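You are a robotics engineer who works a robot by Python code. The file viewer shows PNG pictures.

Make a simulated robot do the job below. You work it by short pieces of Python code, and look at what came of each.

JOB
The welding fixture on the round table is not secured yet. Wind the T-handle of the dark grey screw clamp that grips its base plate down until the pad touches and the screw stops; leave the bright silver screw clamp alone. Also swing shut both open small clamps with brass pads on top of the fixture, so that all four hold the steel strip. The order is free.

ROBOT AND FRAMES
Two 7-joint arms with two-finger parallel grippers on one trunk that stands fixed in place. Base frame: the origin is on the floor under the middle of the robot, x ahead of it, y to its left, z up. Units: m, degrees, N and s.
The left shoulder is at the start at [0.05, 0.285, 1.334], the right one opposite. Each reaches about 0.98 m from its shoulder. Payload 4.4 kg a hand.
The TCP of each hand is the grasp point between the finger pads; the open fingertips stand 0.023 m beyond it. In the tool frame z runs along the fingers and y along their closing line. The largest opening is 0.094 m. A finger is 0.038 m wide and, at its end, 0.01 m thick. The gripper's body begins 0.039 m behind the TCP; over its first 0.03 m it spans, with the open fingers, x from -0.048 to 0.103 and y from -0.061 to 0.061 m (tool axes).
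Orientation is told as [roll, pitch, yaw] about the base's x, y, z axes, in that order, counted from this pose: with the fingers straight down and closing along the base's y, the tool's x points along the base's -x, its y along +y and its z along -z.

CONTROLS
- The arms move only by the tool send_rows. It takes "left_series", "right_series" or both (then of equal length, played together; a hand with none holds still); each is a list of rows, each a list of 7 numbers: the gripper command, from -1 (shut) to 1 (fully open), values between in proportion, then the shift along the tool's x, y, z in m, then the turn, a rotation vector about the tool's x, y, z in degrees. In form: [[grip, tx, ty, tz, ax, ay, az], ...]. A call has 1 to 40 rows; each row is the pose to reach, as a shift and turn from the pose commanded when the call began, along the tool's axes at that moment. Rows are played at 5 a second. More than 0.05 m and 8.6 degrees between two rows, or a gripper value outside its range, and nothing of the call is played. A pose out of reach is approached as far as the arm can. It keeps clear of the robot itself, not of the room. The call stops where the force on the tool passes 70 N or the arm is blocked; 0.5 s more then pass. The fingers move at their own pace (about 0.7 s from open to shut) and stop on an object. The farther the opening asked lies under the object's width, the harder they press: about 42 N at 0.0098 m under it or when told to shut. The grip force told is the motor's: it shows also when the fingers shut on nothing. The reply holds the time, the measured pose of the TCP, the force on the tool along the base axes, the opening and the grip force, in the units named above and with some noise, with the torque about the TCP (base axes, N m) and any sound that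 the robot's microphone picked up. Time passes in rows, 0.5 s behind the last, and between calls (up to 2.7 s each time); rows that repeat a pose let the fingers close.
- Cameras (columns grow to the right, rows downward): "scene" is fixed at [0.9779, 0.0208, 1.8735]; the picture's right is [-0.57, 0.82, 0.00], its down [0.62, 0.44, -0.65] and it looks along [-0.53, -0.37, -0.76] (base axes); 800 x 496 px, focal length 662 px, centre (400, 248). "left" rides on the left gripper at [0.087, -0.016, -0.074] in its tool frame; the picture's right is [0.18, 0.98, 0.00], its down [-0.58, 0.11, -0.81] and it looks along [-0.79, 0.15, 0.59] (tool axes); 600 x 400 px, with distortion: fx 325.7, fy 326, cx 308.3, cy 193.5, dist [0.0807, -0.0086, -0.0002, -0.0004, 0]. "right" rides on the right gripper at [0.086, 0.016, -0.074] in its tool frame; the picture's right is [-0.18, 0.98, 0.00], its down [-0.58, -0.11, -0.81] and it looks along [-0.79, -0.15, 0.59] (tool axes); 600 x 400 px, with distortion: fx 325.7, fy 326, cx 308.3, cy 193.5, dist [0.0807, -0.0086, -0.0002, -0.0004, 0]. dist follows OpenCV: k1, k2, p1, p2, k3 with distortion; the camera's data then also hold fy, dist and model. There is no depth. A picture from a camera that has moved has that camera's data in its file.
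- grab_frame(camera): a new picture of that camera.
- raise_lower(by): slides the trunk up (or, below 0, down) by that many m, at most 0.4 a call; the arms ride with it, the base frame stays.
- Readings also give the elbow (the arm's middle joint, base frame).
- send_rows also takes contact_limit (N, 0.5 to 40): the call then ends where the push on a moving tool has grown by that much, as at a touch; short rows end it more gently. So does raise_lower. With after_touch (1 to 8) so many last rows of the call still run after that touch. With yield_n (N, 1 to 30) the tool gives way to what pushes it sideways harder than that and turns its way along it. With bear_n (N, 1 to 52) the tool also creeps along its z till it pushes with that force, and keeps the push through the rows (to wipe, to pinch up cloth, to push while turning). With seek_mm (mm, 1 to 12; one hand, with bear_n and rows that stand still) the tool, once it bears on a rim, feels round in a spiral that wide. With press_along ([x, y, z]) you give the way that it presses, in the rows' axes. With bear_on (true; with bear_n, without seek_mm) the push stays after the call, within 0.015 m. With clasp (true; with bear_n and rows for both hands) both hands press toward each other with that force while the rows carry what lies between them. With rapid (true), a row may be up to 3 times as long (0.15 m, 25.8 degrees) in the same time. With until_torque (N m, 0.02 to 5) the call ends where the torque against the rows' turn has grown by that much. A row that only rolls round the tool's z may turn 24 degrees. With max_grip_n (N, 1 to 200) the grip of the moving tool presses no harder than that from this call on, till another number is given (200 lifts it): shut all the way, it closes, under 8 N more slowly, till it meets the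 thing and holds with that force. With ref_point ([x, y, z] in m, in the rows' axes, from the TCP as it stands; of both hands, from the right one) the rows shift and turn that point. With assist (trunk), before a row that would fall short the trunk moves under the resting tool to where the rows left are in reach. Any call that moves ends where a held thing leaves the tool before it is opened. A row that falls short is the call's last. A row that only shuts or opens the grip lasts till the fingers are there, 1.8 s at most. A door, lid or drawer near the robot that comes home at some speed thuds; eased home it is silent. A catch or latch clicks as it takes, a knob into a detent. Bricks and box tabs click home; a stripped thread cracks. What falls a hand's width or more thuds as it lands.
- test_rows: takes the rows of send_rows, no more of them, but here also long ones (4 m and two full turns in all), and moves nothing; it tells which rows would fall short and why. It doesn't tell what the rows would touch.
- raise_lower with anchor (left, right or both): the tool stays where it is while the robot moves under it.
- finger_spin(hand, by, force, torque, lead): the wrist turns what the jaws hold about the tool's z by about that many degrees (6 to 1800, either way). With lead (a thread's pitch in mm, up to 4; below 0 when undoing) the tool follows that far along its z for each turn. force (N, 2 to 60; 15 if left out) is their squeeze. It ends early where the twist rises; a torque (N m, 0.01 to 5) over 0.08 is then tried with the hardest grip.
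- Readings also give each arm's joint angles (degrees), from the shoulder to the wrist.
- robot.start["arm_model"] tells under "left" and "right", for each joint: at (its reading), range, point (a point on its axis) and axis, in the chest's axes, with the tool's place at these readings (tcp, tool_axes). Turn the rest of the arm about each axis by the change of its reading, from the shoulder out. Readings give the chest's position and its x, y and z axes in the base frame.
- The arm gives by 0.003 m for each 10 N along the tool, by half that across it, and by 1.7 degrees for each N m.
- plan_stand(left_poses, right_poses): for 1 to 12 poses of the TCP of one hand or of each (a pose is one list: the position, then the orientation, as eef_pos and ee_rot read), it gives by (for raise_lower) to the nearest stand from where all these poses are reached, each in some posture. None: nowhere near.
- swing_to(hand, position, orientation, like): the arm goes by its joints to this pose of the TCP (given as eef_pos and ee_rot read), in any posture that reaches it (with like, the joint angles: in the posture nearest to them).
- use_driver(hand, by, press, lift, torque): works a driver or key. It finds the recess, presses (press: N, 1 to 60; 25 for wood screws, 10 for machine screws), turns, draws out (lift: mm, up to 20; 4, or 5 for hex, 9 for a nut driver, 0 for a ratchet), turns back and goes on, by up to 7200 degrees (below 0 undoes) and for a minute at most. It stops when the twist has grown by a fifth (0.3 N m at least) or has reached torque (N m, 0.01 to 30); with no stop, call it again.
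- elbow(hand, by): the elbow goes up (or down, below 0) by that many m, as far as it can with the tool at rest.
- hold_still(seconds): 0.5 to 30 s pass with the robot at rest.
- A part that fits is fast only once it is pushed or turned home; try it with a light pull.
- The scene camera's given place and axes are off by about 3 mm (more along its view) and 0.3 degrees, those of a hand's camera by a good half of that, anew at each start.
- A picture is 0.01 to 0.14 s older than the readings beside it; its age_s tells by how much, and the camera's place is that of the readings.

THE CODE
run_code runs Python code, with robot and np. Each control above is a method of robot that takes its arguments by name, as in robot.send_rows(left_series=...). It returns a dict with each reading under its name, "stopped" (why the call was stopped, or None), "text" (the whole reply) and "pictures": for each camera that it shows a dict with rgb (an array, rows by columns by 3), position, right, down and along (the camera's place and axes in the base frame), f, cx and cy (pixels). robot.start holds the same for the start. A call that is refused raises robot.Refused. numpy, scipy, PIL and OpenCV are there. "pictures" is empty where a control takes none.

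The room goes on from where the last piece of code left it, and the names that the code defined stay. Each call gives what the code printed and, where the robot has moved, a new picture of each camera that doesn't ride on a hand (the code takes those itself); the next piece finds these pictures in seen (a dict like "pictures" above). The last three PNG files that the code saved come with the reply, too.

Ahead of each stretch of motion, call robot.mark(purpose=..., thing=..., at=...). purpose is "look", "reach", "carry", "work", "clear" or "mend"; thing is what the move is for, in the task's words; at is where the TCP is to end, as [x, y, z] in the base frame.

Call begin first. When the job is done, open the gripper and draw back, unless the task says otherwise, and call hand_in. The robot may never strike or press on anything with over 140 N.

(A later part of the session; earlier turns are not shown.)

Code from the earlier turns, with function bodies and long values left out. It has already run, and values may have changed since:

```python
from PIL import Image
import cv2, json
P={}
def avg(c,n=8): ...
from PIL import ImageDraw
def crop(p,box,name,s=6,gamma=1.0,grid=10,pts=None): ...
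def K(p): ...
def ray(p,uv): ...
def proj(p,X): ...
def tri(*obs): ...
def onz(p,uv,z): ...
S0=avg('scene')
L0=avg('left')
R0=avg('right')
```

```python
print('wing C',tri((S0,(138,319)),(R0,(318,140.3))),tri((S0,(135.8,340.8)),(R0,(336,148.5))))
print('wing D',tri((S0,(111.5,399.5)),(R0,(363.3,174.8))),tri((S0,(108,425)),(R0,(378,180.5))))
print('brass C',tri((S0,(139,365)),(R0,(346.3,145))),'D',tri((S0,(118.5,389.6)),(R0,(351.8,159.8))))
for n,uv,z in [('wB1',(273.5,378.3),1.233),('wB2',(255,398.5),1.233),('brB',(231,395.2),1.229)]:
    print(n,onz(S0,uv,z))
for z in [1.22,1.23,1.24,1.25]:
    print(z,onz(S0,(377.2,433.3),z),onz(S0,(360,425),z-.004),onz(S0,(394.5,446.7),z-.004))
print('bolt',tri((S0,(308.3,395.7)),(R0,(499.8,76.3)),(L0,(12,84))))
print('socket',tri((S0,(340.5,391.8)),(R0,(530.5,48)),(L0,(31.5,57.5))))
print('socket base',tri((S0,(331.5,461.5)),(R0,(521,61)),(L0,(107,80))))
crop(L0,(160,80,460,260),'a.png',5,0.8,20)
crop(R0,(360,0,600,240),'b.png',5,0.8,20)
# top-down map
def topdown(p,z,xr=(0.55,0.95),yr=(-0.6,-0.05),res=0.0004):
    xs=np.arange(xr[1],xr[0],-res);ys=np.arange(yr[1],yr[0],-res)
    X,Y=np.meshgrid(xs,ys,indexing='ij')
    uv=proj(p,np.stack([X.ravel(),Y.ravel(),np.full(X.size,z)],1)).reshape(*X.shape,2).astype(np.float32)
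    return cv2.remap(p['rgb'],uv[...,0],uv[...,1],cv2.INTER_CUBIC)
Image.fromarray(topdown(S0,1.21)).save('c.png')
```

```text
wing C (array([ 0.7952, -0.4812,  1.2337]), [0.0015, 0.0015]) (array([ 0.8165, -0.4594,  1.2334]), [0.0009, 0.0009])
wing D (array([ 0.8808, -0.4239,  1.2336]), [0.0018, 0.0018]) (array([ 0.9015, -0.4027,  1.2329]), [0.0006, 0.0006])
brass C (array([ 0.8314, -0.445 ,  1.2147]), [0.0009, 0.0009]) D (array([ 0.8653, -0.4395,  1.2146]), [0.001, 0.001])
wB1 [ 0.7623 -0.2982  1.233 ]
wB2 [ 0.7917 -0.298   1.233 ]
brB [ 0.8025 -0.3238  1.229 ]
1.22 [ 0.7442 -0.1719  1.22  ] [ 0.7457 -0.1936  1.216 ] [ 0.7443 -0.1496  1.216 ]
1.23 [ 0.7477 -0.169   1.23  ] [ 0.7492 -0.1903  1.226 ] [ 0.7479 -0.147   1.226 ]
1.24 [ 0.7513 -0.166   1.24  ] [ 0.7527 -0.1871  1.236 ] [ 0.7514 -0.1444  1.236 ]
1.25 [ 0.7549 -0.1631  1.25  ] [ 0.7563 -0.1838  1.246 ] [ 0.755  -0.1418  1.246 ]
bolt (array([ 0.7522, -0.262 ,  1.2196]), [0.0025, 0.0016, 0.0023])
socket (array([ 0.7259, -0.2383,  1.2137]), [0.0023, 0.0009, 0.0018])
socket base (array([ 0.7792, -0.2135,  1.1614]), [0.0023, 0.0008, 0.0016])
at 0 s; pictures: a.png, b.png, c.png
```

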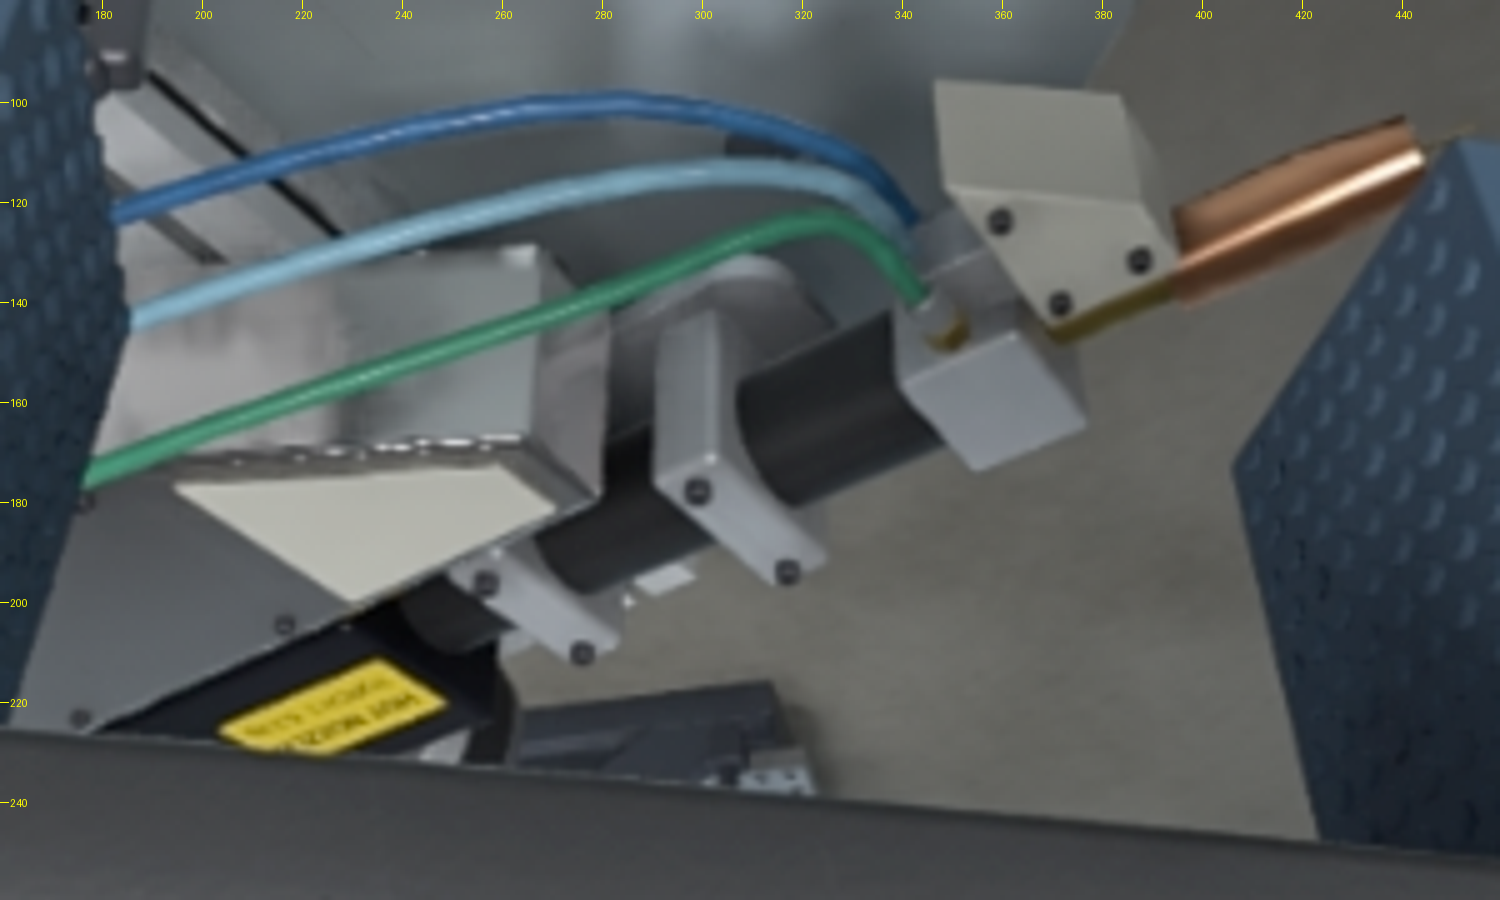

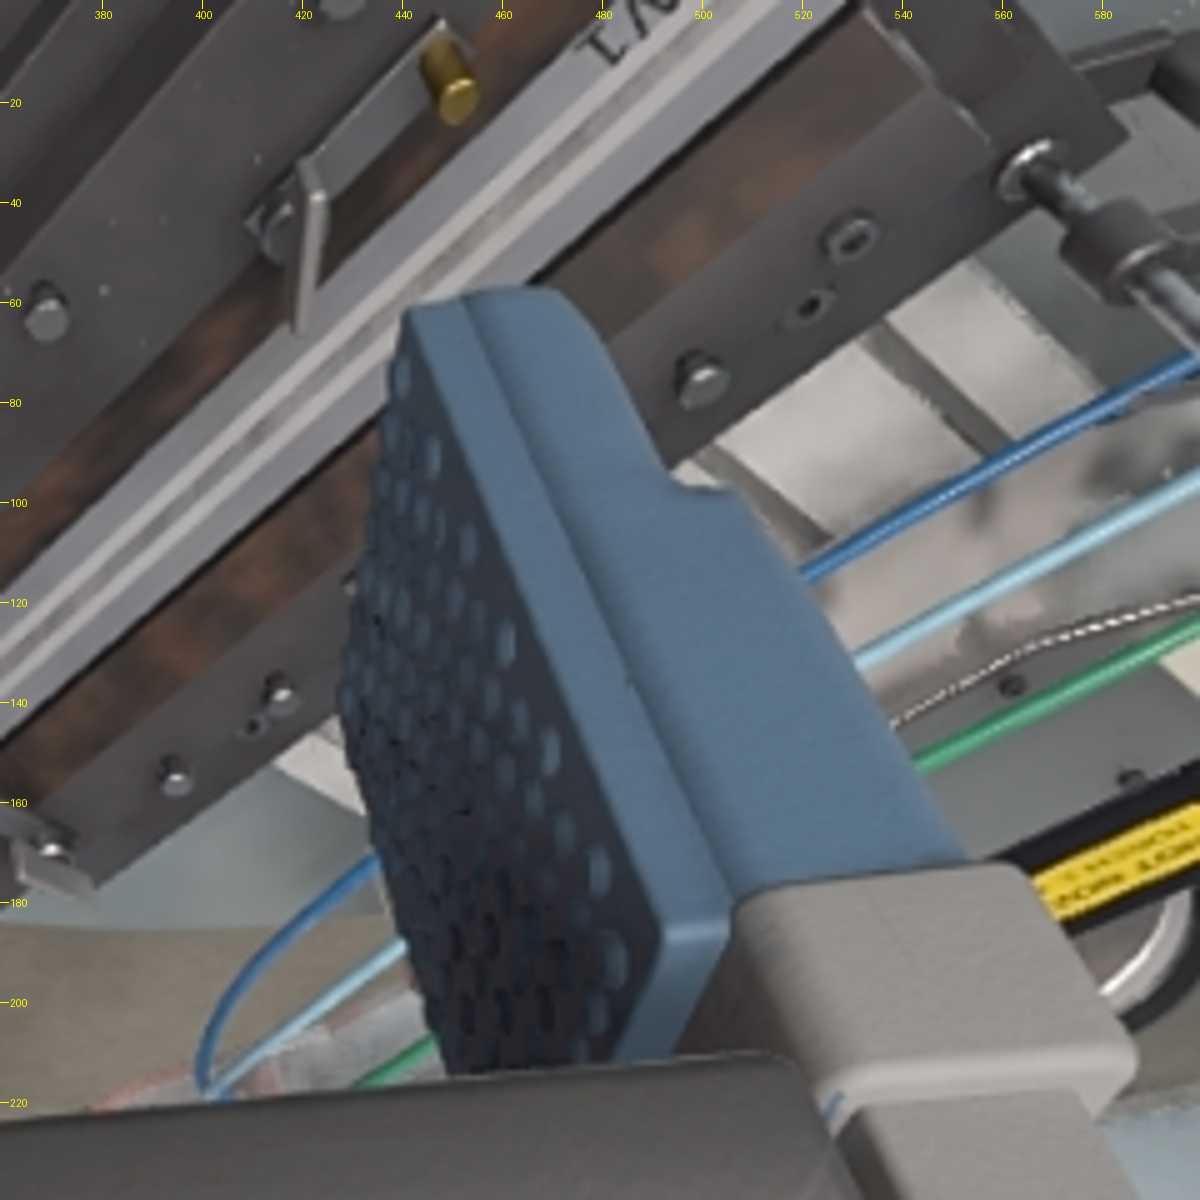

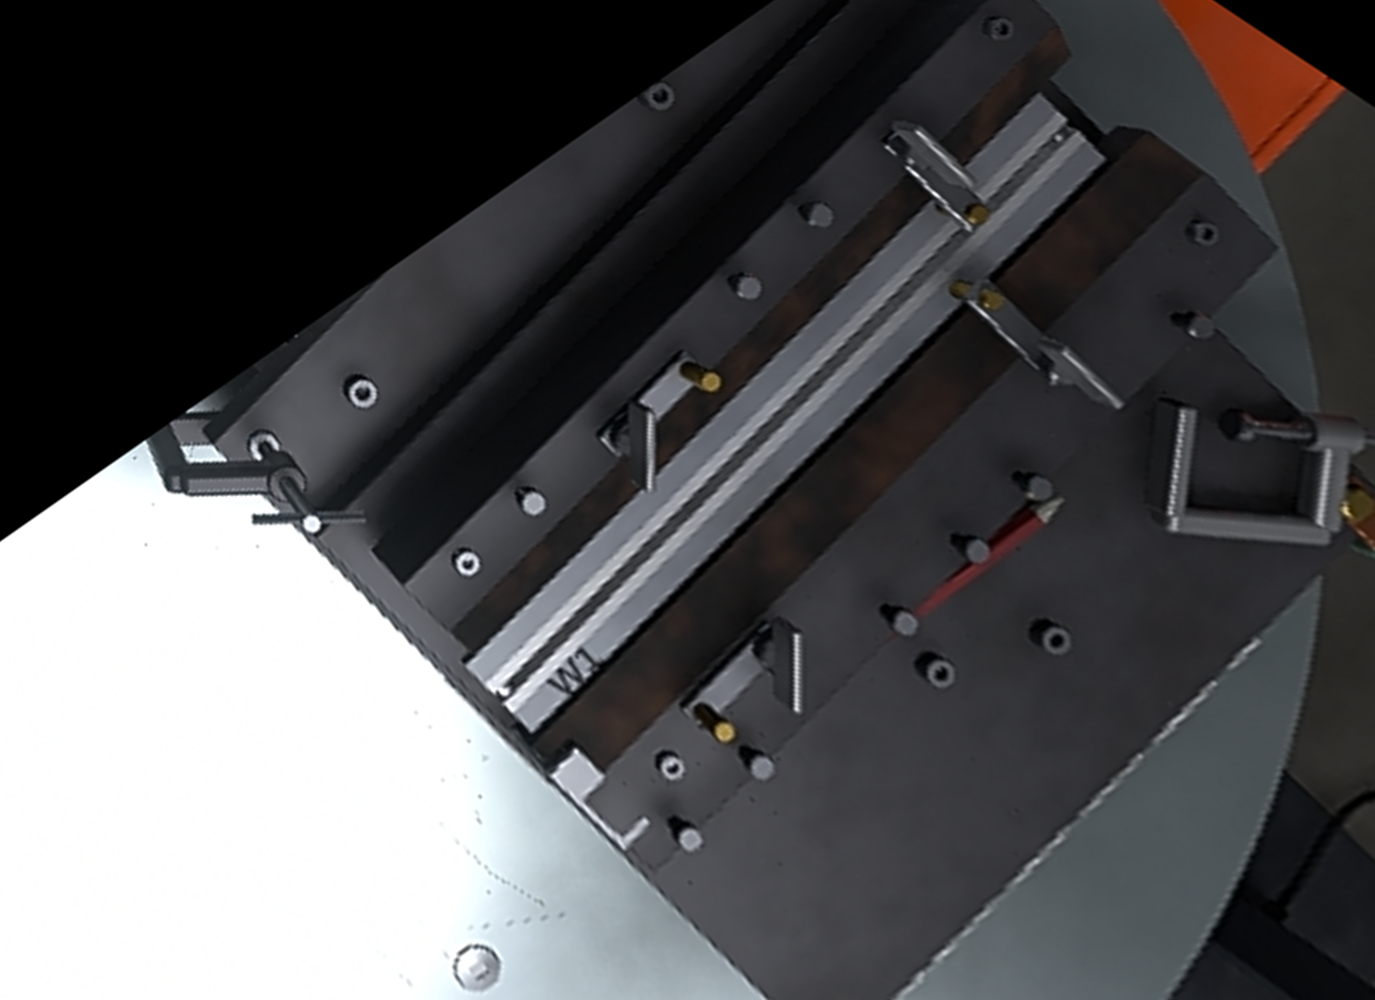

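```python
print(tri((L0,(176,180)),(R0,(562,137))),tri((L0,(175.5,223.5)),(R0,(585.5,155.5))),tri((L0,(216.5,204.5)),(R0,(585.5,155.5))))
for nm,Ls,Rs in [('blue',[(183,122),(200,116.5),(220,110.5),(240,105),(260,101),(280,100)],((520,115),(599,72))),('lblue',[(187,144),(220,133),(260,120)],((531,132),(599,95))),('green',[(177,174),(220,159),(260,145)],((543,153),(599,126)))]:
    for l in Ls:
        best=min((tri((L0,l),(R0,tuple(np.array(Rs[0])+(np.array(Rs[1])-Rs[0])*t)))[::-1]+(t,) for t in np.linspace(-.5,2,200)),key=lambda a:a[0][0])
        print(nm,l,best)
print(robot.plan_stand(right_poses=[[0.693,-0.356,1.245,0,0,0],[0.693,-0.356,1.245,0,0,-135],[0.777,-0.298,1.245,0,0,0],[0.777,-0.298,1.245,0,0,-135],[0.755,-0.167,1.245,0,0,90],[0.755,-0.167,1.245,0,0,-90]])['text'])
```

```text
(array([ 0.8826, -0.1476,  1.2097]), [0.0011, 0.0011]) (array([ 0.8838, -0.1373,  1.2608]), [0.0128, 0.0128]) (array([ 0.9325, -0.0983,  1.2088]), [0.0013, 0.0013])
blue (183, 122) ([0.0001, 0.0001], array([ 0.8069, -0.1363,  1.1808]), np.float64(0.8819095477386936))
blue (200, 116.5) ([0.0, 0.0], array([ 0.7972, -0.1169,  1.1774]), np.float64(1.1582914572864322))
blue (220, 110.5) ([0.0001, 0.0001], array([ 0.789 , -0.0947,  1.1712]), np.float64(1.4597989949748744))
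blue (240, 105) ([0.0, 0.0], array([ 0.7813, -0.0723,  1.1649]), np.float64(1.7738693467336684))
blue (260, 101) ([0.0004, 0.0004], array([ 0.7811, -0.0497,  1.1528]), np.float64(2.0))
blue (280, 100) ([0.0024, 0.0024], array([ 0.7989, -0.0247,  1.1254]), np.float64(2.0))
lblue (187, 144) ([0.0, 0.0], array([ 0.8229, -0.1296,  1.2   ]), np.float64(0.9698492462311559))
lblue (220, 133) ([0.0, 0.0], array([ 0.8069, -0.0924,  1.1901]), np.float64(1.5603015075376887))
lblue (260, 120) ([0.0042, 0.0042], array([ 0.8092, -0.0475,  1.1608]), np.float64(2.0))
green (177, 174) ([0.0001, 0.0001], array([ 0.8359, -0.1343,  1.2369]), np.float64(1.0577889447236182))
green (220, 159) ([0.0014, 0.0014], array([ 0.8161, -0.0875,  1.2246]), np.float64(2.0))
green (260, 145) ([0.0122, 0.0122], array([ 0.8498, -0.0444,  1.1761]), np.float64(2.0))
by: 0.0
at 0 s; pictures: scene
```

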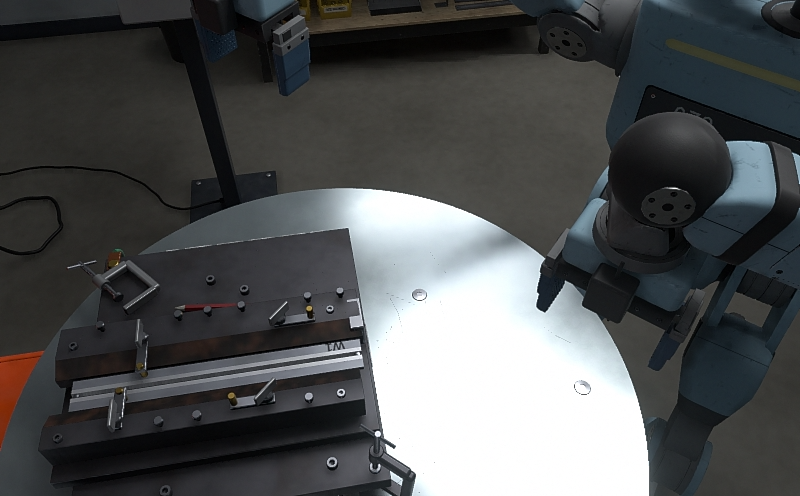

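```python
from scipy.spatial.transform import Rotation as Ro
R00=np.diag([-1.,1,-1])
def Rof(rpy): return Ro.from_euler('xyz',rpy,degrees=True).as_matrix()@R00
r=robot.grab_frame(camera='right');print(r.keys(),r['text'])
for i in range(4):
    p=robot.grab_frame(camera='right')['pictures']['right'];print(p['position'],p['along'])
cur=dict(p=np.array([0.5687,-0.4526,1.4816]),yaw=0.)
def g(gap): return float(np.clip(gap/0.094*2-1,-1,1))
def rows_for(wps,base=None):
    b=base or cur
    R=Rof([0,0,b['yaw']])
    return [[float(gr),*map(float,R.T@(np.array(p)-b['p'])),0.,0.,float(-(yaw-b['yaw']))] for gr,p,yaw in wps]
A=np.array([0.6927,-0.3564]);B=np.array([0.777,-0.298]);T=np.array([0.753,-0.167])
def W(xy,z,yaw,gr=0): return (gr,[xy[0],xy[1],z],yaw)
for nm,w in [('1',[W(A,1.30,0),W(A,1.245,0),W(A,1.245,-70),W(A,1.245,-140),W(A,1.28,-140),W(B,1.28,0),W(B,1.245,0),W(B,1.245,-70),W(B,1.245,-140),W(B,1.28,-140)]),
 ('2',[W(A,1.30,90),W(A,1.30,179),W(A,1.245,179),W(A,1.245,40),W(A,1.28,40),W(B,1.28,179),W(B,1.245,179),W(B,1.245,40),W(B,1.28,40),W(T,1.28,90)]),
 ('3',[W(B,1.3,0),W(T,1.28,90),W(T,1.245,90),W(T,1.245,0),W(T,1.245,-90),W(T,1.245,0),W(T,1.245,90)])]:
    r=robot.test_rows(right_series=rows_for(w));print(nm,r['text'])
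```

```text
dict_keys(['stopped', 'text', 'taken', 'pictures']) taken
[ 0.4821 -0.4371  1.5566] [ 0.7928 -0.1485 -0.5912]
[ 0.4821 -0.4371  1.5566] [ 0.7928 -0.1485 -0.5912]
[ 0.4821 -0.4371  1.5566] [ 0.7928 -0.1485 -0.5912]
[ 0.4821 -0.4371  1.5566] [ 0.7928 -0.1485 -0.5912]
1 right hand would fall short: row 6, 7, 8, 9, 10 (row 6: joint 1, 2 at its end (1 is at the shoulder); short by 0.042 m and 54.0 degrees; another posture of the arm reaches the last pose; with assist the robot looks for a place from which the rows are in reach)
2 right hand would fall short: row 6, 7, 8, 9, 10 (row 6: joint 1, 2 at its end (1 is at the shoulder); short by 0.042 m and 54.0 degrees; another posture of the arm reaches the last pose; with assist the robot looks for a place from which the rows are in reach)
3 right hand would fall short: row 1, 2, 3, 4, 5, 6, 7 (row 1: joint 1, 2 at its end (1 is at the shoulder); short by 0.049 m and 0.0 degrees; another posture of the arm reaches the last pose; with assist the robot looks for a place from which the rows are in reach)
at 0 s; pictures: scene
```

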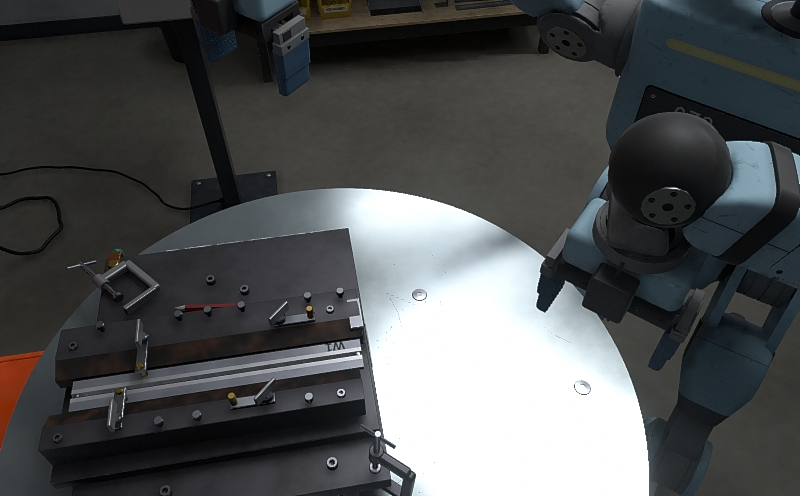

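```python
from scipy.optimize import least_squares
AM=robot.start['arm_model']
def fk(q,h='right',chest=np.array([0,0,1.334])):
    m=AM[h];R=np.eye(3);t=np.zeros(3);pts=[]
    for i in range(7):
        a=np.array(m['axis'][i]);a=a/np.linalg.norm(a);p=np.array(m['point'][i])
        pts.append(R@p+t+chest)
        Ri=Ro.from_rotvec(a*np.radians(q[i]-m['at'][i])).as_matrix()
        t=t+R@(p-Ri@p);R=R@Ri
    return R@np.array(m['tcp'])+t+chest,R@np.array(m['tool_axes']).T,np.array(pts)
def ik(p,yaw,q0,h='right',w=1e-5,chest=np.array([0,0,1.334]),elz=None):
    rg=np.array(AM[h]['range']);Rt=Rof([0,0,yaw])
    def f(q):
        P_,R,pts=fk(q,h,chest)
        return np.r_[P_-p,0.3*Ro.from_matrix(R@Rt.T).as_rotvec(),w*(q-q0),0 if elz is None else 0.2*(pts[3][2]-elz)]
    s=least_squares(f,np.clip(q0,rg[:,0]+.1,rg[:,1]-.1),bounds=(rg[:,0],rg[:,1]))
    return s.x,np.linalg.norm(s.fun[:6])
np.set_printoptions(suppress=True,precision=4,linewidth=160)
rng=np.random.default_rng(0);rg=np.array(AM['right']['range'])
for nm,xy,z,yaw in [('A',A,1.30,0),('T',T,1.245,0)]:
    sols=[]
    for i in range(40):
        q,e=ik(np.r_[xy,z],yaw,rng.uniform(rg[:,0],rg[:,1]))
        if e<1e-3: sols.append(q)
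    for q in sorted(sols,key=lambda q:q[0]): print(nm,q.round(0),fk(q)[2][3].round(3))
```

```text
A [-66. 137.  69.  79. 108. -90.  33.] [ 0.346 -0.557  1.458]
A [ -62.  139.   62.   79.  -68.   86. -148.] [ 0.342 -0.55   1.479]
A [  82.   40.  -58.   79.   78. -115.   34.] [ 0.379 -0.544  1.297]
A [  82.   40.  -58.   79.   78. -115.   34.] [ 0.379 -0.544  1.297]
A [  82.   40.  -58.   79.   78. -115.   34.] [ 0.379 -0.544  1.297]
A [  82.   40.  -58.   79.   78. -115.   34.] [ 0.379 -0.544  1.297]
A [  82.   40.  -58.   79.   78. -115.   34.] [ 0.379 -0.544  1.297]
A [  87.   42.  -67.   79.  -96.  110. -145.] [ 0.372 -0.555  1.327]
A [  94.   44.  -79.   79.  -90.  105. -145.] [ 0.364 -0.563  1.361]
A [  94.   44.  -79.   79.   90. -105.   35.] [ 0.364 -0.563  1.361]
A [104.  44. -94.  79.  99. -97.  35.] [ 0.355 -0.565  1.407]
A [ 109.   44. -103.   79.  -77.   93. -146.] [ 0.35  -0.562  1.434]
A [ 127.  -23.  133.   79. -129.  -74.  -37.] [ 0.373 -0.134  1.557]
A [127. -23. 133.  79.  51.  74. 143.] [ 0.373 -0.134  1.557]
A [127. -23. 133.  79.  51.  74. 143.] [ 0.373 -0.134  1.557]
A [129. -21. 139.  79.  46.  72. 145.] [ 0.368 -0.15   1.574]
A [132. -17. 145.  79.  39.  69. 149.] [ 0.362 -0.172  1.593]
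A [ 133.  -16.  147.   79. -143.  -68.  -30.] [ 0.36  -0.18   1.598]
A [133. -16. 147.  79.  37.  68. 150.] [ 0.36  -0.18   1.598]
A [133. -16. 147.  79.  37.  68. 150.] [ 0.36  -0.18   1.598]
T [  76.   15.  -49.   64. -121.  115. -143.] [ 0.451 -0.376  1.247]
T [  76.   15.  -49.   64.   59. -115.   37.] [ 0.451 -0.376  1.247]
T [  76.   15.  -49.   64.   59. -115.   37.] [ 0.451 -0.376  1.247]
T [  76.   15.  -49.   64.   59. -115.   37.] [ 0.451 -0.376  1.247]
T [  76.   15.  -49.   64.   59. -115.   37.] [ 0.451 -0.376  1.247]
T [  76.   15.  -49.   64.   59. -115.   37.] [ 0.451 -0.376  1.247]
T [  76.   15.  -49.   64.   59. -115.   37.] [ 0.451 -0.376  1.247]
T [  89.   21.  -77.   64.  -97.  101. -138.] [ 0.449 -0.417  1.332]
T [ 97.  22. -92.  64.  95. -93.  42.] [ 0.445 -0.422  1.381]
T [ 102.   21. -102.   64.  -76.   88. -138.] [ 0.441 -0.418  1.415]
T [ 103.   21. -103.   64.  104.  -88.   41.] [ 0.44  -0.417  1.417]
T [ 103.   21. -104.   64.  -75.   88. -139.] [ 0.44  -0.417  1.419]
T [ 109.   19. -115.   64.  114.  -82.   39.] [ 0.434 -0.405  1.455]
T [ 111.   18. -120.   64.  -61.   79. -142.] [ 0.431 -0.397  1.471]
T [ 111.   18. -120.   64.  119.  -79.   38.] [ 0.431 -0.397  1.472]
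T [ 118.   12. -137.   64.  -45.   72. -148.] [ 0.42  -0.36   1.518]
T [ 121.   10. -143.   64.  -39.   70. -150.] [ 0.416 -0.344  1.532]
at 0 s; pictures: none, as the robot has not moved
```

```python
print('pole base',onz(S0,(232,205),0.0))
for z in [0.8,0.9,1.0,1.1,1.2,1.3]: print(z,onz(S0,(178,22),z),onz(S0,(190,18),z),onz(S0,(122,24),z))
q0=np.array(AM['right']['at'])
for zt in [1.33,1.36]:
  q1,e=ik(np.r_[A,zt],0,np.array([115,44,-108,79,108,-90,34.]));print(q1,e)
  for t in np.linspace(0,1,11):
    p,R,pts=fk(q0+(q1-q0)*t);print(round(t,1),p.round(3),R[:,2].round(2),pts[3].round(3))
```

```text
pole base [-0.1336 -1.5645  0.    ]
0.8 [-0.1208 -1.5627  0.8   ] [-0.1572 -1.5498  0.8   ] [-0.0169 -1.6918  0.8   ]
0.9 [-0.0185 -1.4152  0.9   ] [-0.0515 -1.4035  0.9   ] [ 0.0758 -1.5323  0.9   ]
1.0 [ 0.0839 -1.2677  1.    ] [ 0.0542 -1.2572  1.    ] [ 0.1684 -1.3727  1.    ]
1.1 [ 0.1862 -1.1202  1.1   ] [ 0.16   -1.1109  1.1   ] [ 0.2611 -1.2132  1.1   ]
1.2 [ 0.2886 -0.9727  1.2   ] [ 0.2657 -0.9646  1.2   ] [ 0.3538 -1.0537  1.2   ]
1.3 [ 0.3909 -0.8252  1.3   ] [ 0.3715 -0.8183  1.3   ] [ 0.4464 -0.8941  1.3   ]
[ 115.155    42.3555 -108.6914   77.2799  108.1169  -92.9096   32.3651] 1.320602587924046e-07
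0.0 [ 0.569 -0.453  1.481] [ 0. -0. -1.] [ 0.189 -0.574  1.606]
0.1 [ 0.518 -0.579  1.486] [ 0.08  0.06 -0.99] [ 0.112 -0.622  1.578]
0.2 [ 0.469 -0.671  1.45 ] [ 0.14  0.16 -0.98] [ 0.057 -0.66   1.524]
0.3 [ 0.443 -0.722  1.383] [ 0.17  0.29 -0.94] [ 0.032 -0.687  1.455]
0.4 [ 0.45  -0.729  1.307] [ 0.17  0.41 -0.9 ] [ 0.039 -0.702  1.386]
0.5 [ 0.488 -0.695  1.245] [ 0.13  0.51 -0.85] [ 0.077 -0.705  1.33 ]
0.6 [ 0.542 -0.631  1.21 ] [ 0.06  0.55 -0.83] [ 0.136 -0.695  1.298]
0.7 [ 0.598 -0.552  1.206] [-0.02  0.53 -0.85] [ 0.205 -0.674  1.296]
0.8 [ 0.643 -0.471  1.229] [-0.08  0.42 -0.9 ] [ 0.271 -0.642  1.327]
0.9 [ 0.675 -0.403  1.271] [-0.07  0.24 -0.97] [ 0.321 -0.602  1.386]
1.0 [ 0.693 -0.356  1.33 ] [ 0.  0. -1.] [ 0.345 -0.554  1.465]
[ 116.9921   41.4953 -107.9698   75.4094  109.1304  -95.5289   31.6801] 2.4572588294763236e-07
0.0 [ 0.569 -0.453  1.481] [ 0. -0. -1.] [ 0.189 -0.574  1.606]
0.1 [ 0.517 -0.579  1.489] [ 0.08  0.07 -0.99] [ 0.111 -0.622  1.577]
0.2 [ 0.467 -0.673  1.453] [ 0.14  0.17 -0.98] [ 0.056 -0.661  1.523]
0.3 [ 0.441 -0.724  1.387] [ 0.17  0.3  -0.94] [ 0.031 -0.688  1.454]
0.4 [ 0.449 -0.73   1.313] [ 0.17  0.42 -0.89] [ 0.04  -0.702  1.384]
0.5 [ 0.488 -0.697  1.253] [ 0.13  0.52 -0.84] [ 0.079 -0.704  1.328]
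0.6 [ 0.544 -0.633  1.221] [ 0.06  0.57 -0.82] [ 0.14  -0.694  1.298]
0.7 [ 0.601 -0.554  1.221] [-0.03  0.54 -0.84] [ 0.21  -0.672  1.299]
0.8 [ 0.647 -0.473  1.248] [-0.08  0.43 -0.9 ] [ 0.276 -0.64   1.333]
0.9 [ 0.677 -0.404  1.296] [-0.07  0.25 -0.97] [ 0.324 -0.598  1.395]
1.0 [ 0.693 -0.356  1.36 ] [ 0.  0. -1.] [ 0.344 -0.549  1.477]
at 0 s; pictures: none, as the robot has not moved
```

```python
def show(r,h='right'):
    print('\n'.join(l for l in r['text'].split('\n') if not l.startswith('left_') and not l.startswith('chest axes')))
robot.mark(purpose='reach',thing='near open small clamp with brass pad',at=[0.693,-0.356,1.245])
try:
    r=robot.swing_to(hand='right',position=[0.68,-0.36,1.345],orientation=[0,0,0],like=[115,44,-106,80,108,-95,32])
    show(r)
    R1=avg('right');crop(R1,(0,0,600,260),'a.png',3,0.8,20)
except robot.Refused as e: print('refused',e)
```

```text
t: 6.2
right_eef_pos: [0.6811, -0.3582, 1.345]
right_ee_rot: [0.1, -0.2, 0.1]
right_contact_force: [-0.4, 0.4, 0.2]
right_ft_torque: [-0.02, 0.02, -0.03]
right_finger_gap: 0.0942
right_grasp_force: 0.1
right_joint angles: [115.0, 44.1, -105.7, 79.3, 107.1, -95.4, 33.4]
right_elbow: [0.3375, -0.5613, 1.4627]
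trunk travel left (down, up): [-0.413, 0.15]
chest position: [-0.0001, -0.0003, 1.335]
at 6 s; pictures: scene, a.png
```

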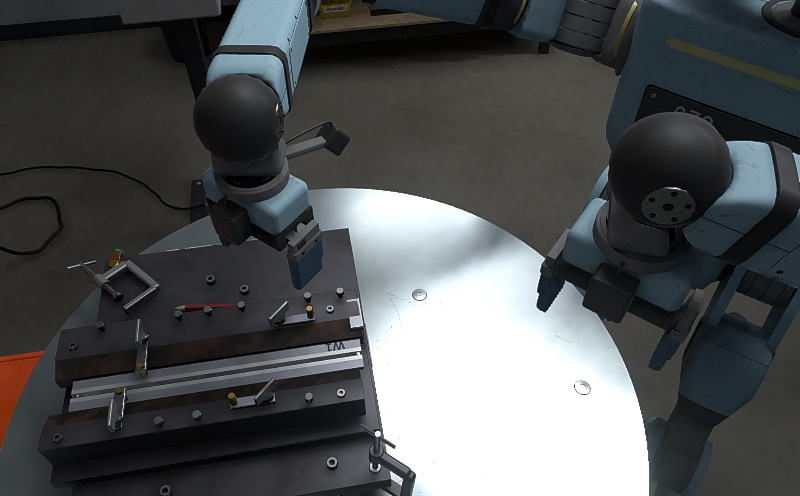

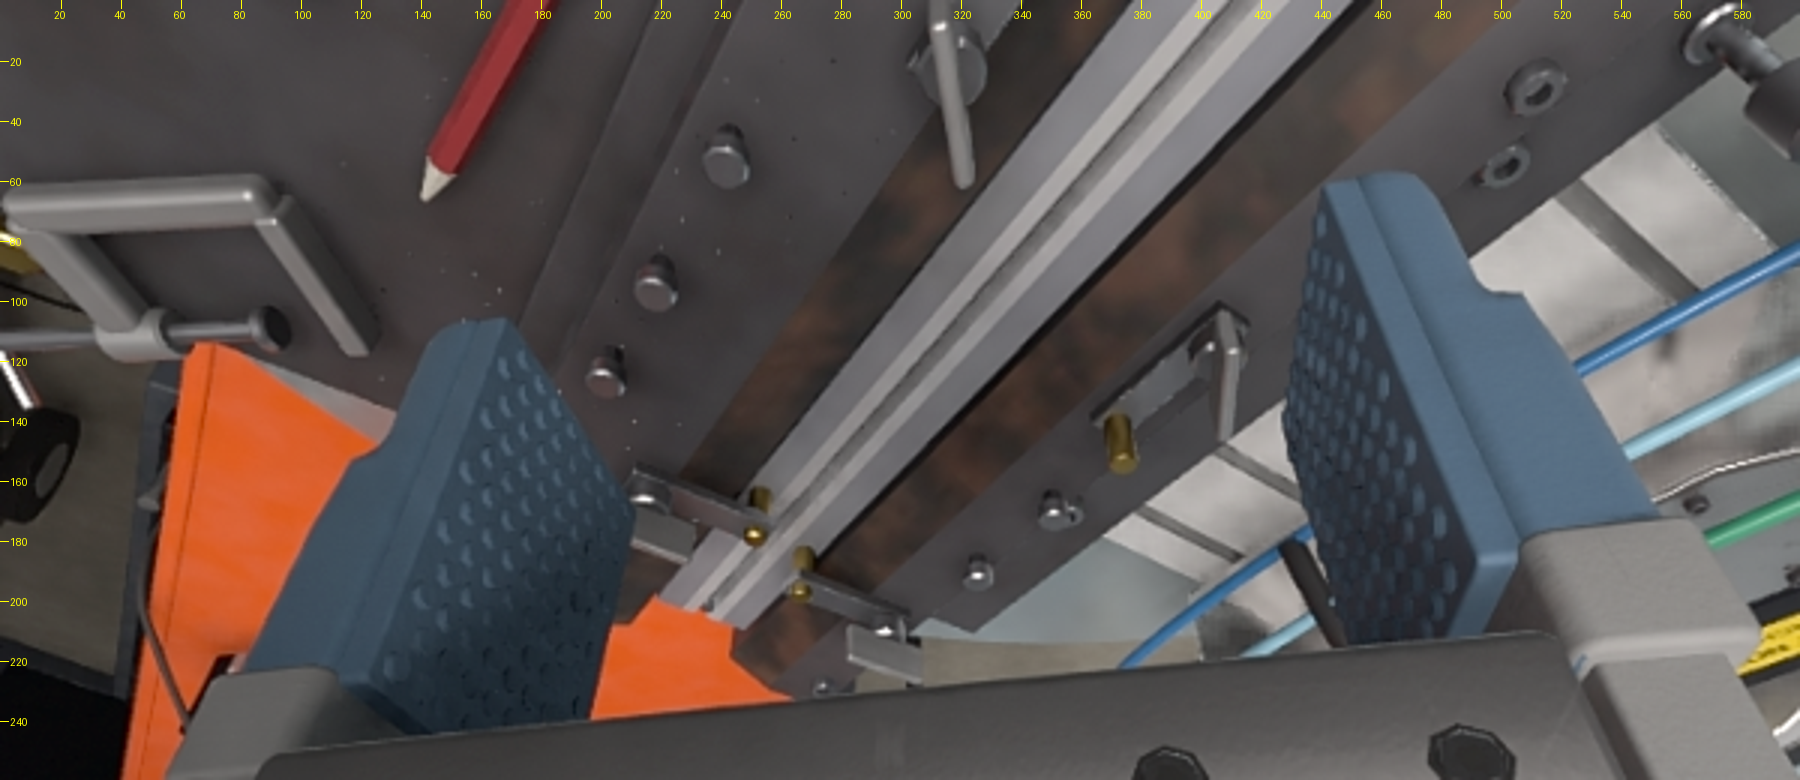

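```python
print(R1['position'],R1['along'])
crop(R1,(280,0,360,80),'a.png',12,0.8,10)
crop(R1,(350,90,440,170),'b.png',12,0.8,10)
crop(S0,(260,295,320,335),'c.png',20,0.8,5)
cur=dict(p=np.array([0.68,-0.36,1.345]),yaw=0.)
for nm,w in [('1',[W(A,1.30,0),W(A,1.245,0),W(A,1.245,-70),W(A,1.245,-135),W(A,1.245,-145),W(A,1.28,-140),W(B,1.28,0),W(B,1.245,0),W(B,1.245,-70),W(B,1.245,-135),W(B,1.245,-145),W(B,1.28,-140)]),
 ('2',[W(A,1.30,90),W(A,1.30,179),W(A,1.245,179),W(A,1.245,40),W(A,1.28,40),W(B,1.28,179),W(B,1.245,179),W(B,1.245,40),W(B,1.28,40),W(T,1.28,90)]),
 ('3',[W(B,1.3,0),W(T,1.28,90),W(T,1.245,90),W(T,1.245,0),W(T,1.245,-90),W(T,1.245,0),W(T,1.245,90)])]:
    r=robot.test_rows(right_series=rows_for(w));print(nm,r['text'])
```

```text
[ 0.591  -0.3441  1.4202] [ 0.7937 -0.1469 -0.5903]
1 every row is in reach
2 every row is in reach
3 every row is in reach
at 6 s; pictures: scene, a.png, b.png, c.png
```

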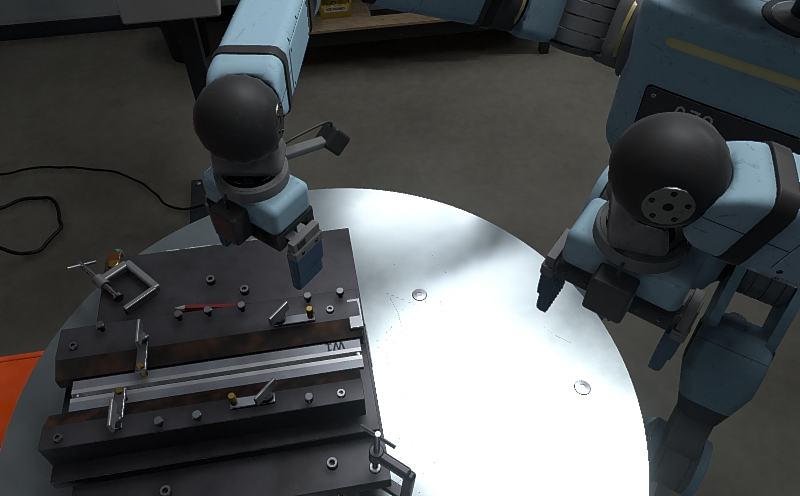

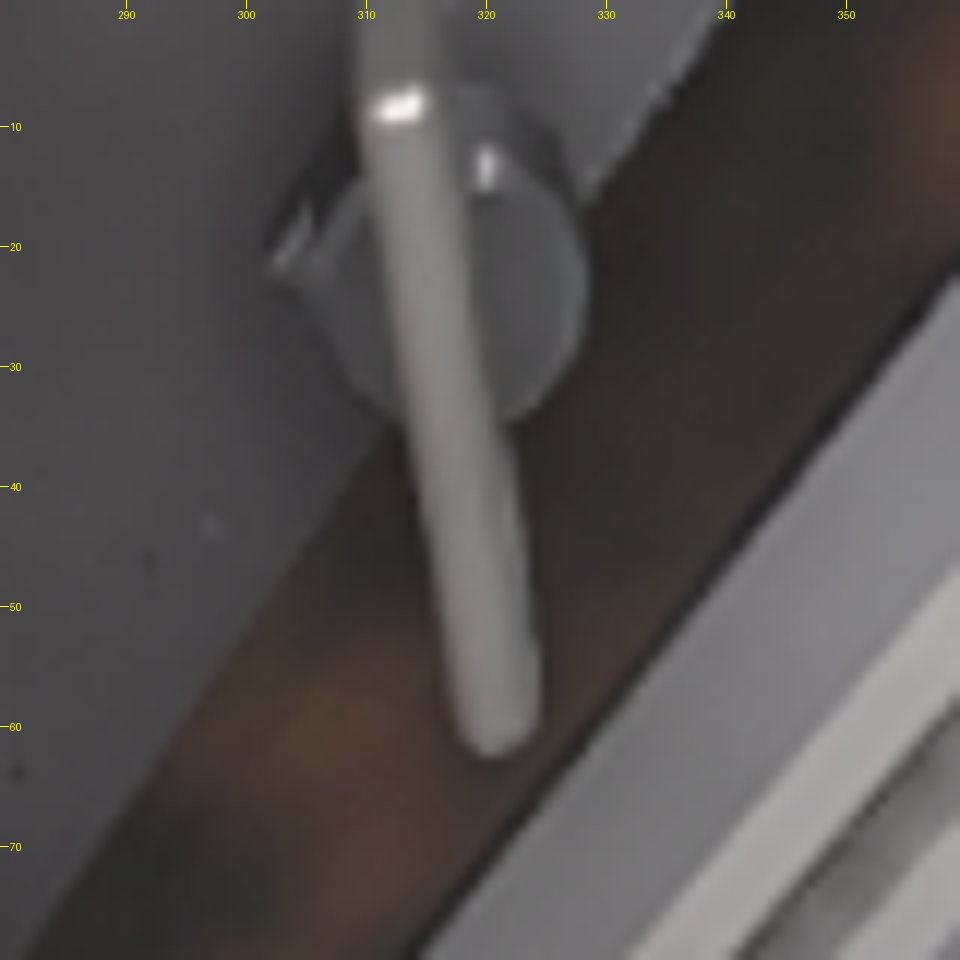

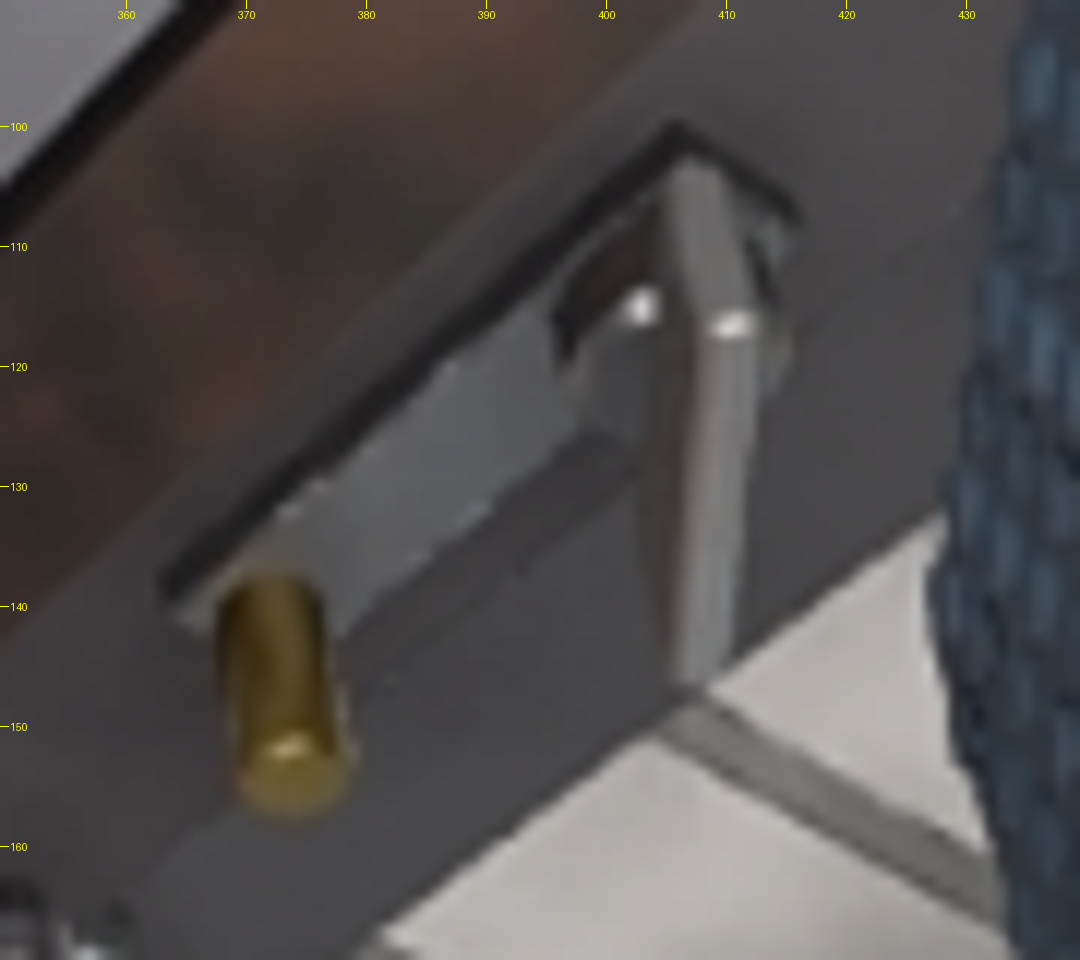

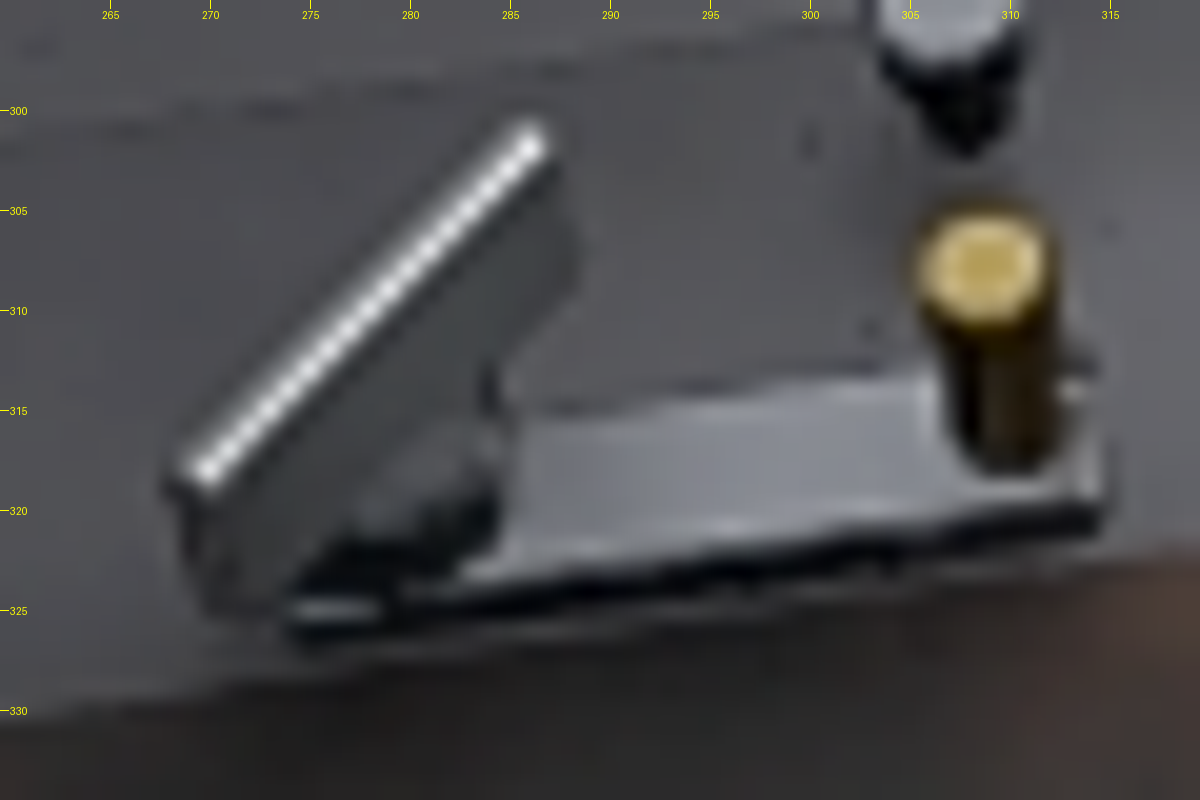

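```python
print(fk(np.array([115.0, 44.1, -105.7, 79.3, 107.1, -95.4, 33.4]))[0])
def nom(p,tcp,yaw):
    R=Rof([0,0,yaw]);q=dict(p)
    q['position']=np.array(tcp)+R@np.array([0.086,0.016,-0.074]);return q
R1n=nom(R1,cur['p'],0)
for RR in [R1,R1n]:
  print('A1',tri((S0,(286,301.3)),(R0,(422.8,38.5)),(RR,(312.8,8.3))),tri((S0,(286,301.3)),(RR,(312.8,8.3))))
  print('A2',tri((S0,(269,318.5)),(R0,(419,65.5)),(RR,(320.5,61.5))),tri((S0,(269,318.5)),(RR,(320.5,61.5))))
  print('B1',tri((S0,(273.5,378.3)),(RR,(410.3,116.5))),'B2',tri((S0,(255,398.5)),(RR,(408,146.3))))
  print('brB',tri((S0,(231,395.2)),(RR,(374,154))))
  print('socket',tri((S0,(340.5,391.8)),(RR,(512.5,30))),'pad',tri((S0,(374.5,466.5)),(RR,(571,11))))
  print('hub',onz(RR,(317,23.5),1.22),onz(RR,(317,23.5),1.218))
```

```text
[ 0.6797 -0.3595  1.3434]
A1 (array([ 0.6771, -0.3567,  1.2332]), [0.0012, 0.0014, 0.0008]) (array([ 0.6765, -0.3567,  1.2322]), [0.0007, 0.0007])
A2 (array([ 0.7073, -0.3571,  1.2331]), [0.0018, 0.0011, 0.0007]) (array([ 0.7069, -0.3568,  1.2329]), [0.0012, 0.0012])
B1 (array([ 0.7626, -0.2993,  1.2327]), [0.001, 0.001]) B2 (array([ 0.7924, -0.2989,  1.2337]), [0.0013, 0.0013])
brB (array([ 0.8026, -0.3254,  1.2282]), [0.0011, 0.0011])
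socket (array([ 0.7249, -0.2374,  1.2104]), [0.0004, 0.0004]) pad (array([ 0.7547, -0.1712,  1.1543]), [0.0009, 0.0009])
hub [ 0.6913 -0.3571  1.22  ] [ 0.6923 -0.3573  1.218 ]
A1 (array([ 0.6779, -0.3565,  1.234 ]), [0.0016, 0.0008, 0.0008]) (array([ 0.6777, -0.356 ,  1.2344]), [0.0012, 0.0012])
A2 (array([ 0.7079, -0.3569,  1.2338]), [0.0021, 0.0011, 0.0014]) (array([ 0.7078, -0.3561,  1.2347]), [0.0016, 0.0016])
B1 (array([ 0.7631, -0.2993,  1.2337]), [0.0015, 0.0015]) B2 (array([ 0.7928, -0.299 ,  1.2346]), [0.0018, 0.0018])
brB (array([ 0.8029, -0.3252,  1.2291]), [0.0014, 0.0014])
socket (array([ 0.7259, -0.2377,  1.2114]), [0.0013, 0.0013]) pad (array([ 0.7557, -0.1717,  1.1552]), [0.0019, 0.0019])
hub [ 0.6937 -0.357   1.22  ] [ 0.6947 -0.3571  1.218 ]
at 6 s; pictures: none, as the robot has not moved
```

```python
A=np.array([0.6925,-0.357]);B=np.array([0.7777,-0.2993])
cur['gap']=0.094
def ss(t): t=np.clip(t,0,1);return t*t*(3-2*t)
def play(wps,**kw):
    global cur
    r=robot.send_rows(right_series=rows_for(wps),**kw)
    if r['stopped'] is None:
        cur=dict(p=np.array(wps[-1][1],float),yaw=float(wps[-1][2]),gap=(wps[-1][0]+1)/2*0.094)
    else: print('STOPPED',r['stopped'])
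    show(r);return r
def line(p,yaw,gap,n):
    return [(g(cur['gap']+(gap-cur['gap'])*min(1,1.6*(i+1)/n)),cur['p']+(np.array(p)-cur['p'])*ss((i+1)/n),cur['yaw']+(yaw-cur['yaw'])*ss((i+1)/n)) for i in range(n)]
n=11;wps=[]
for i in range(n):
    t=(i+1)/n
    xy=cur['p'][:2]+(A-cur['p'][:2])*ss(t*1.6)
    wps.append((g(0.094+(0.018-0.094)*min(1,t*2.5)),[*xy,1.345+(1.247-1.345)*ss(t)],0.))
robot.mark(purpose='reach',thing='wing of the near open small clamp',at=[*A,1.247])
r=play(wps)
R2=avg('right');S2=avg('scene')
crop(R2,(200,40,420,240),'a.png',5,0.8,20,pts=proj(nom(R2,cur['p'],0),[[*A,1.2335],[A[0]-.015,A[1],1.2335],[A[0]+.015,A[1],1.2335]]))
crop(S2,(230,250,340,350),'b.png',10,0.7,10)
```

```text
t: 8.6
right_eef_pos: [0.694, -0.3577, 1.2478]
right_ee_rot: [0.0, -0.2, 0.1]
right_contact_force: [0.7, 0.1, -0.2]
right_ft_torque: [0.0, 0.01, -0.02]
right_finger_gap: 0.0182
right_grasp_force: 0.2
right_joint angles: [107.6, 44.4, -107.4, 80.7, 103.1, -87.3, 34.0]
right_elbow: [0.3499, -0.5651, 1.4243]
right joints allow a turn about the tool's z of: [140.0, -200.0]
trunk travel left (down, up): [-0.413, 0.15]
chest position: [-0.0001, -0.0005, 1.3346]
at 9 s; pictures: scene, a.png, b.png
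```

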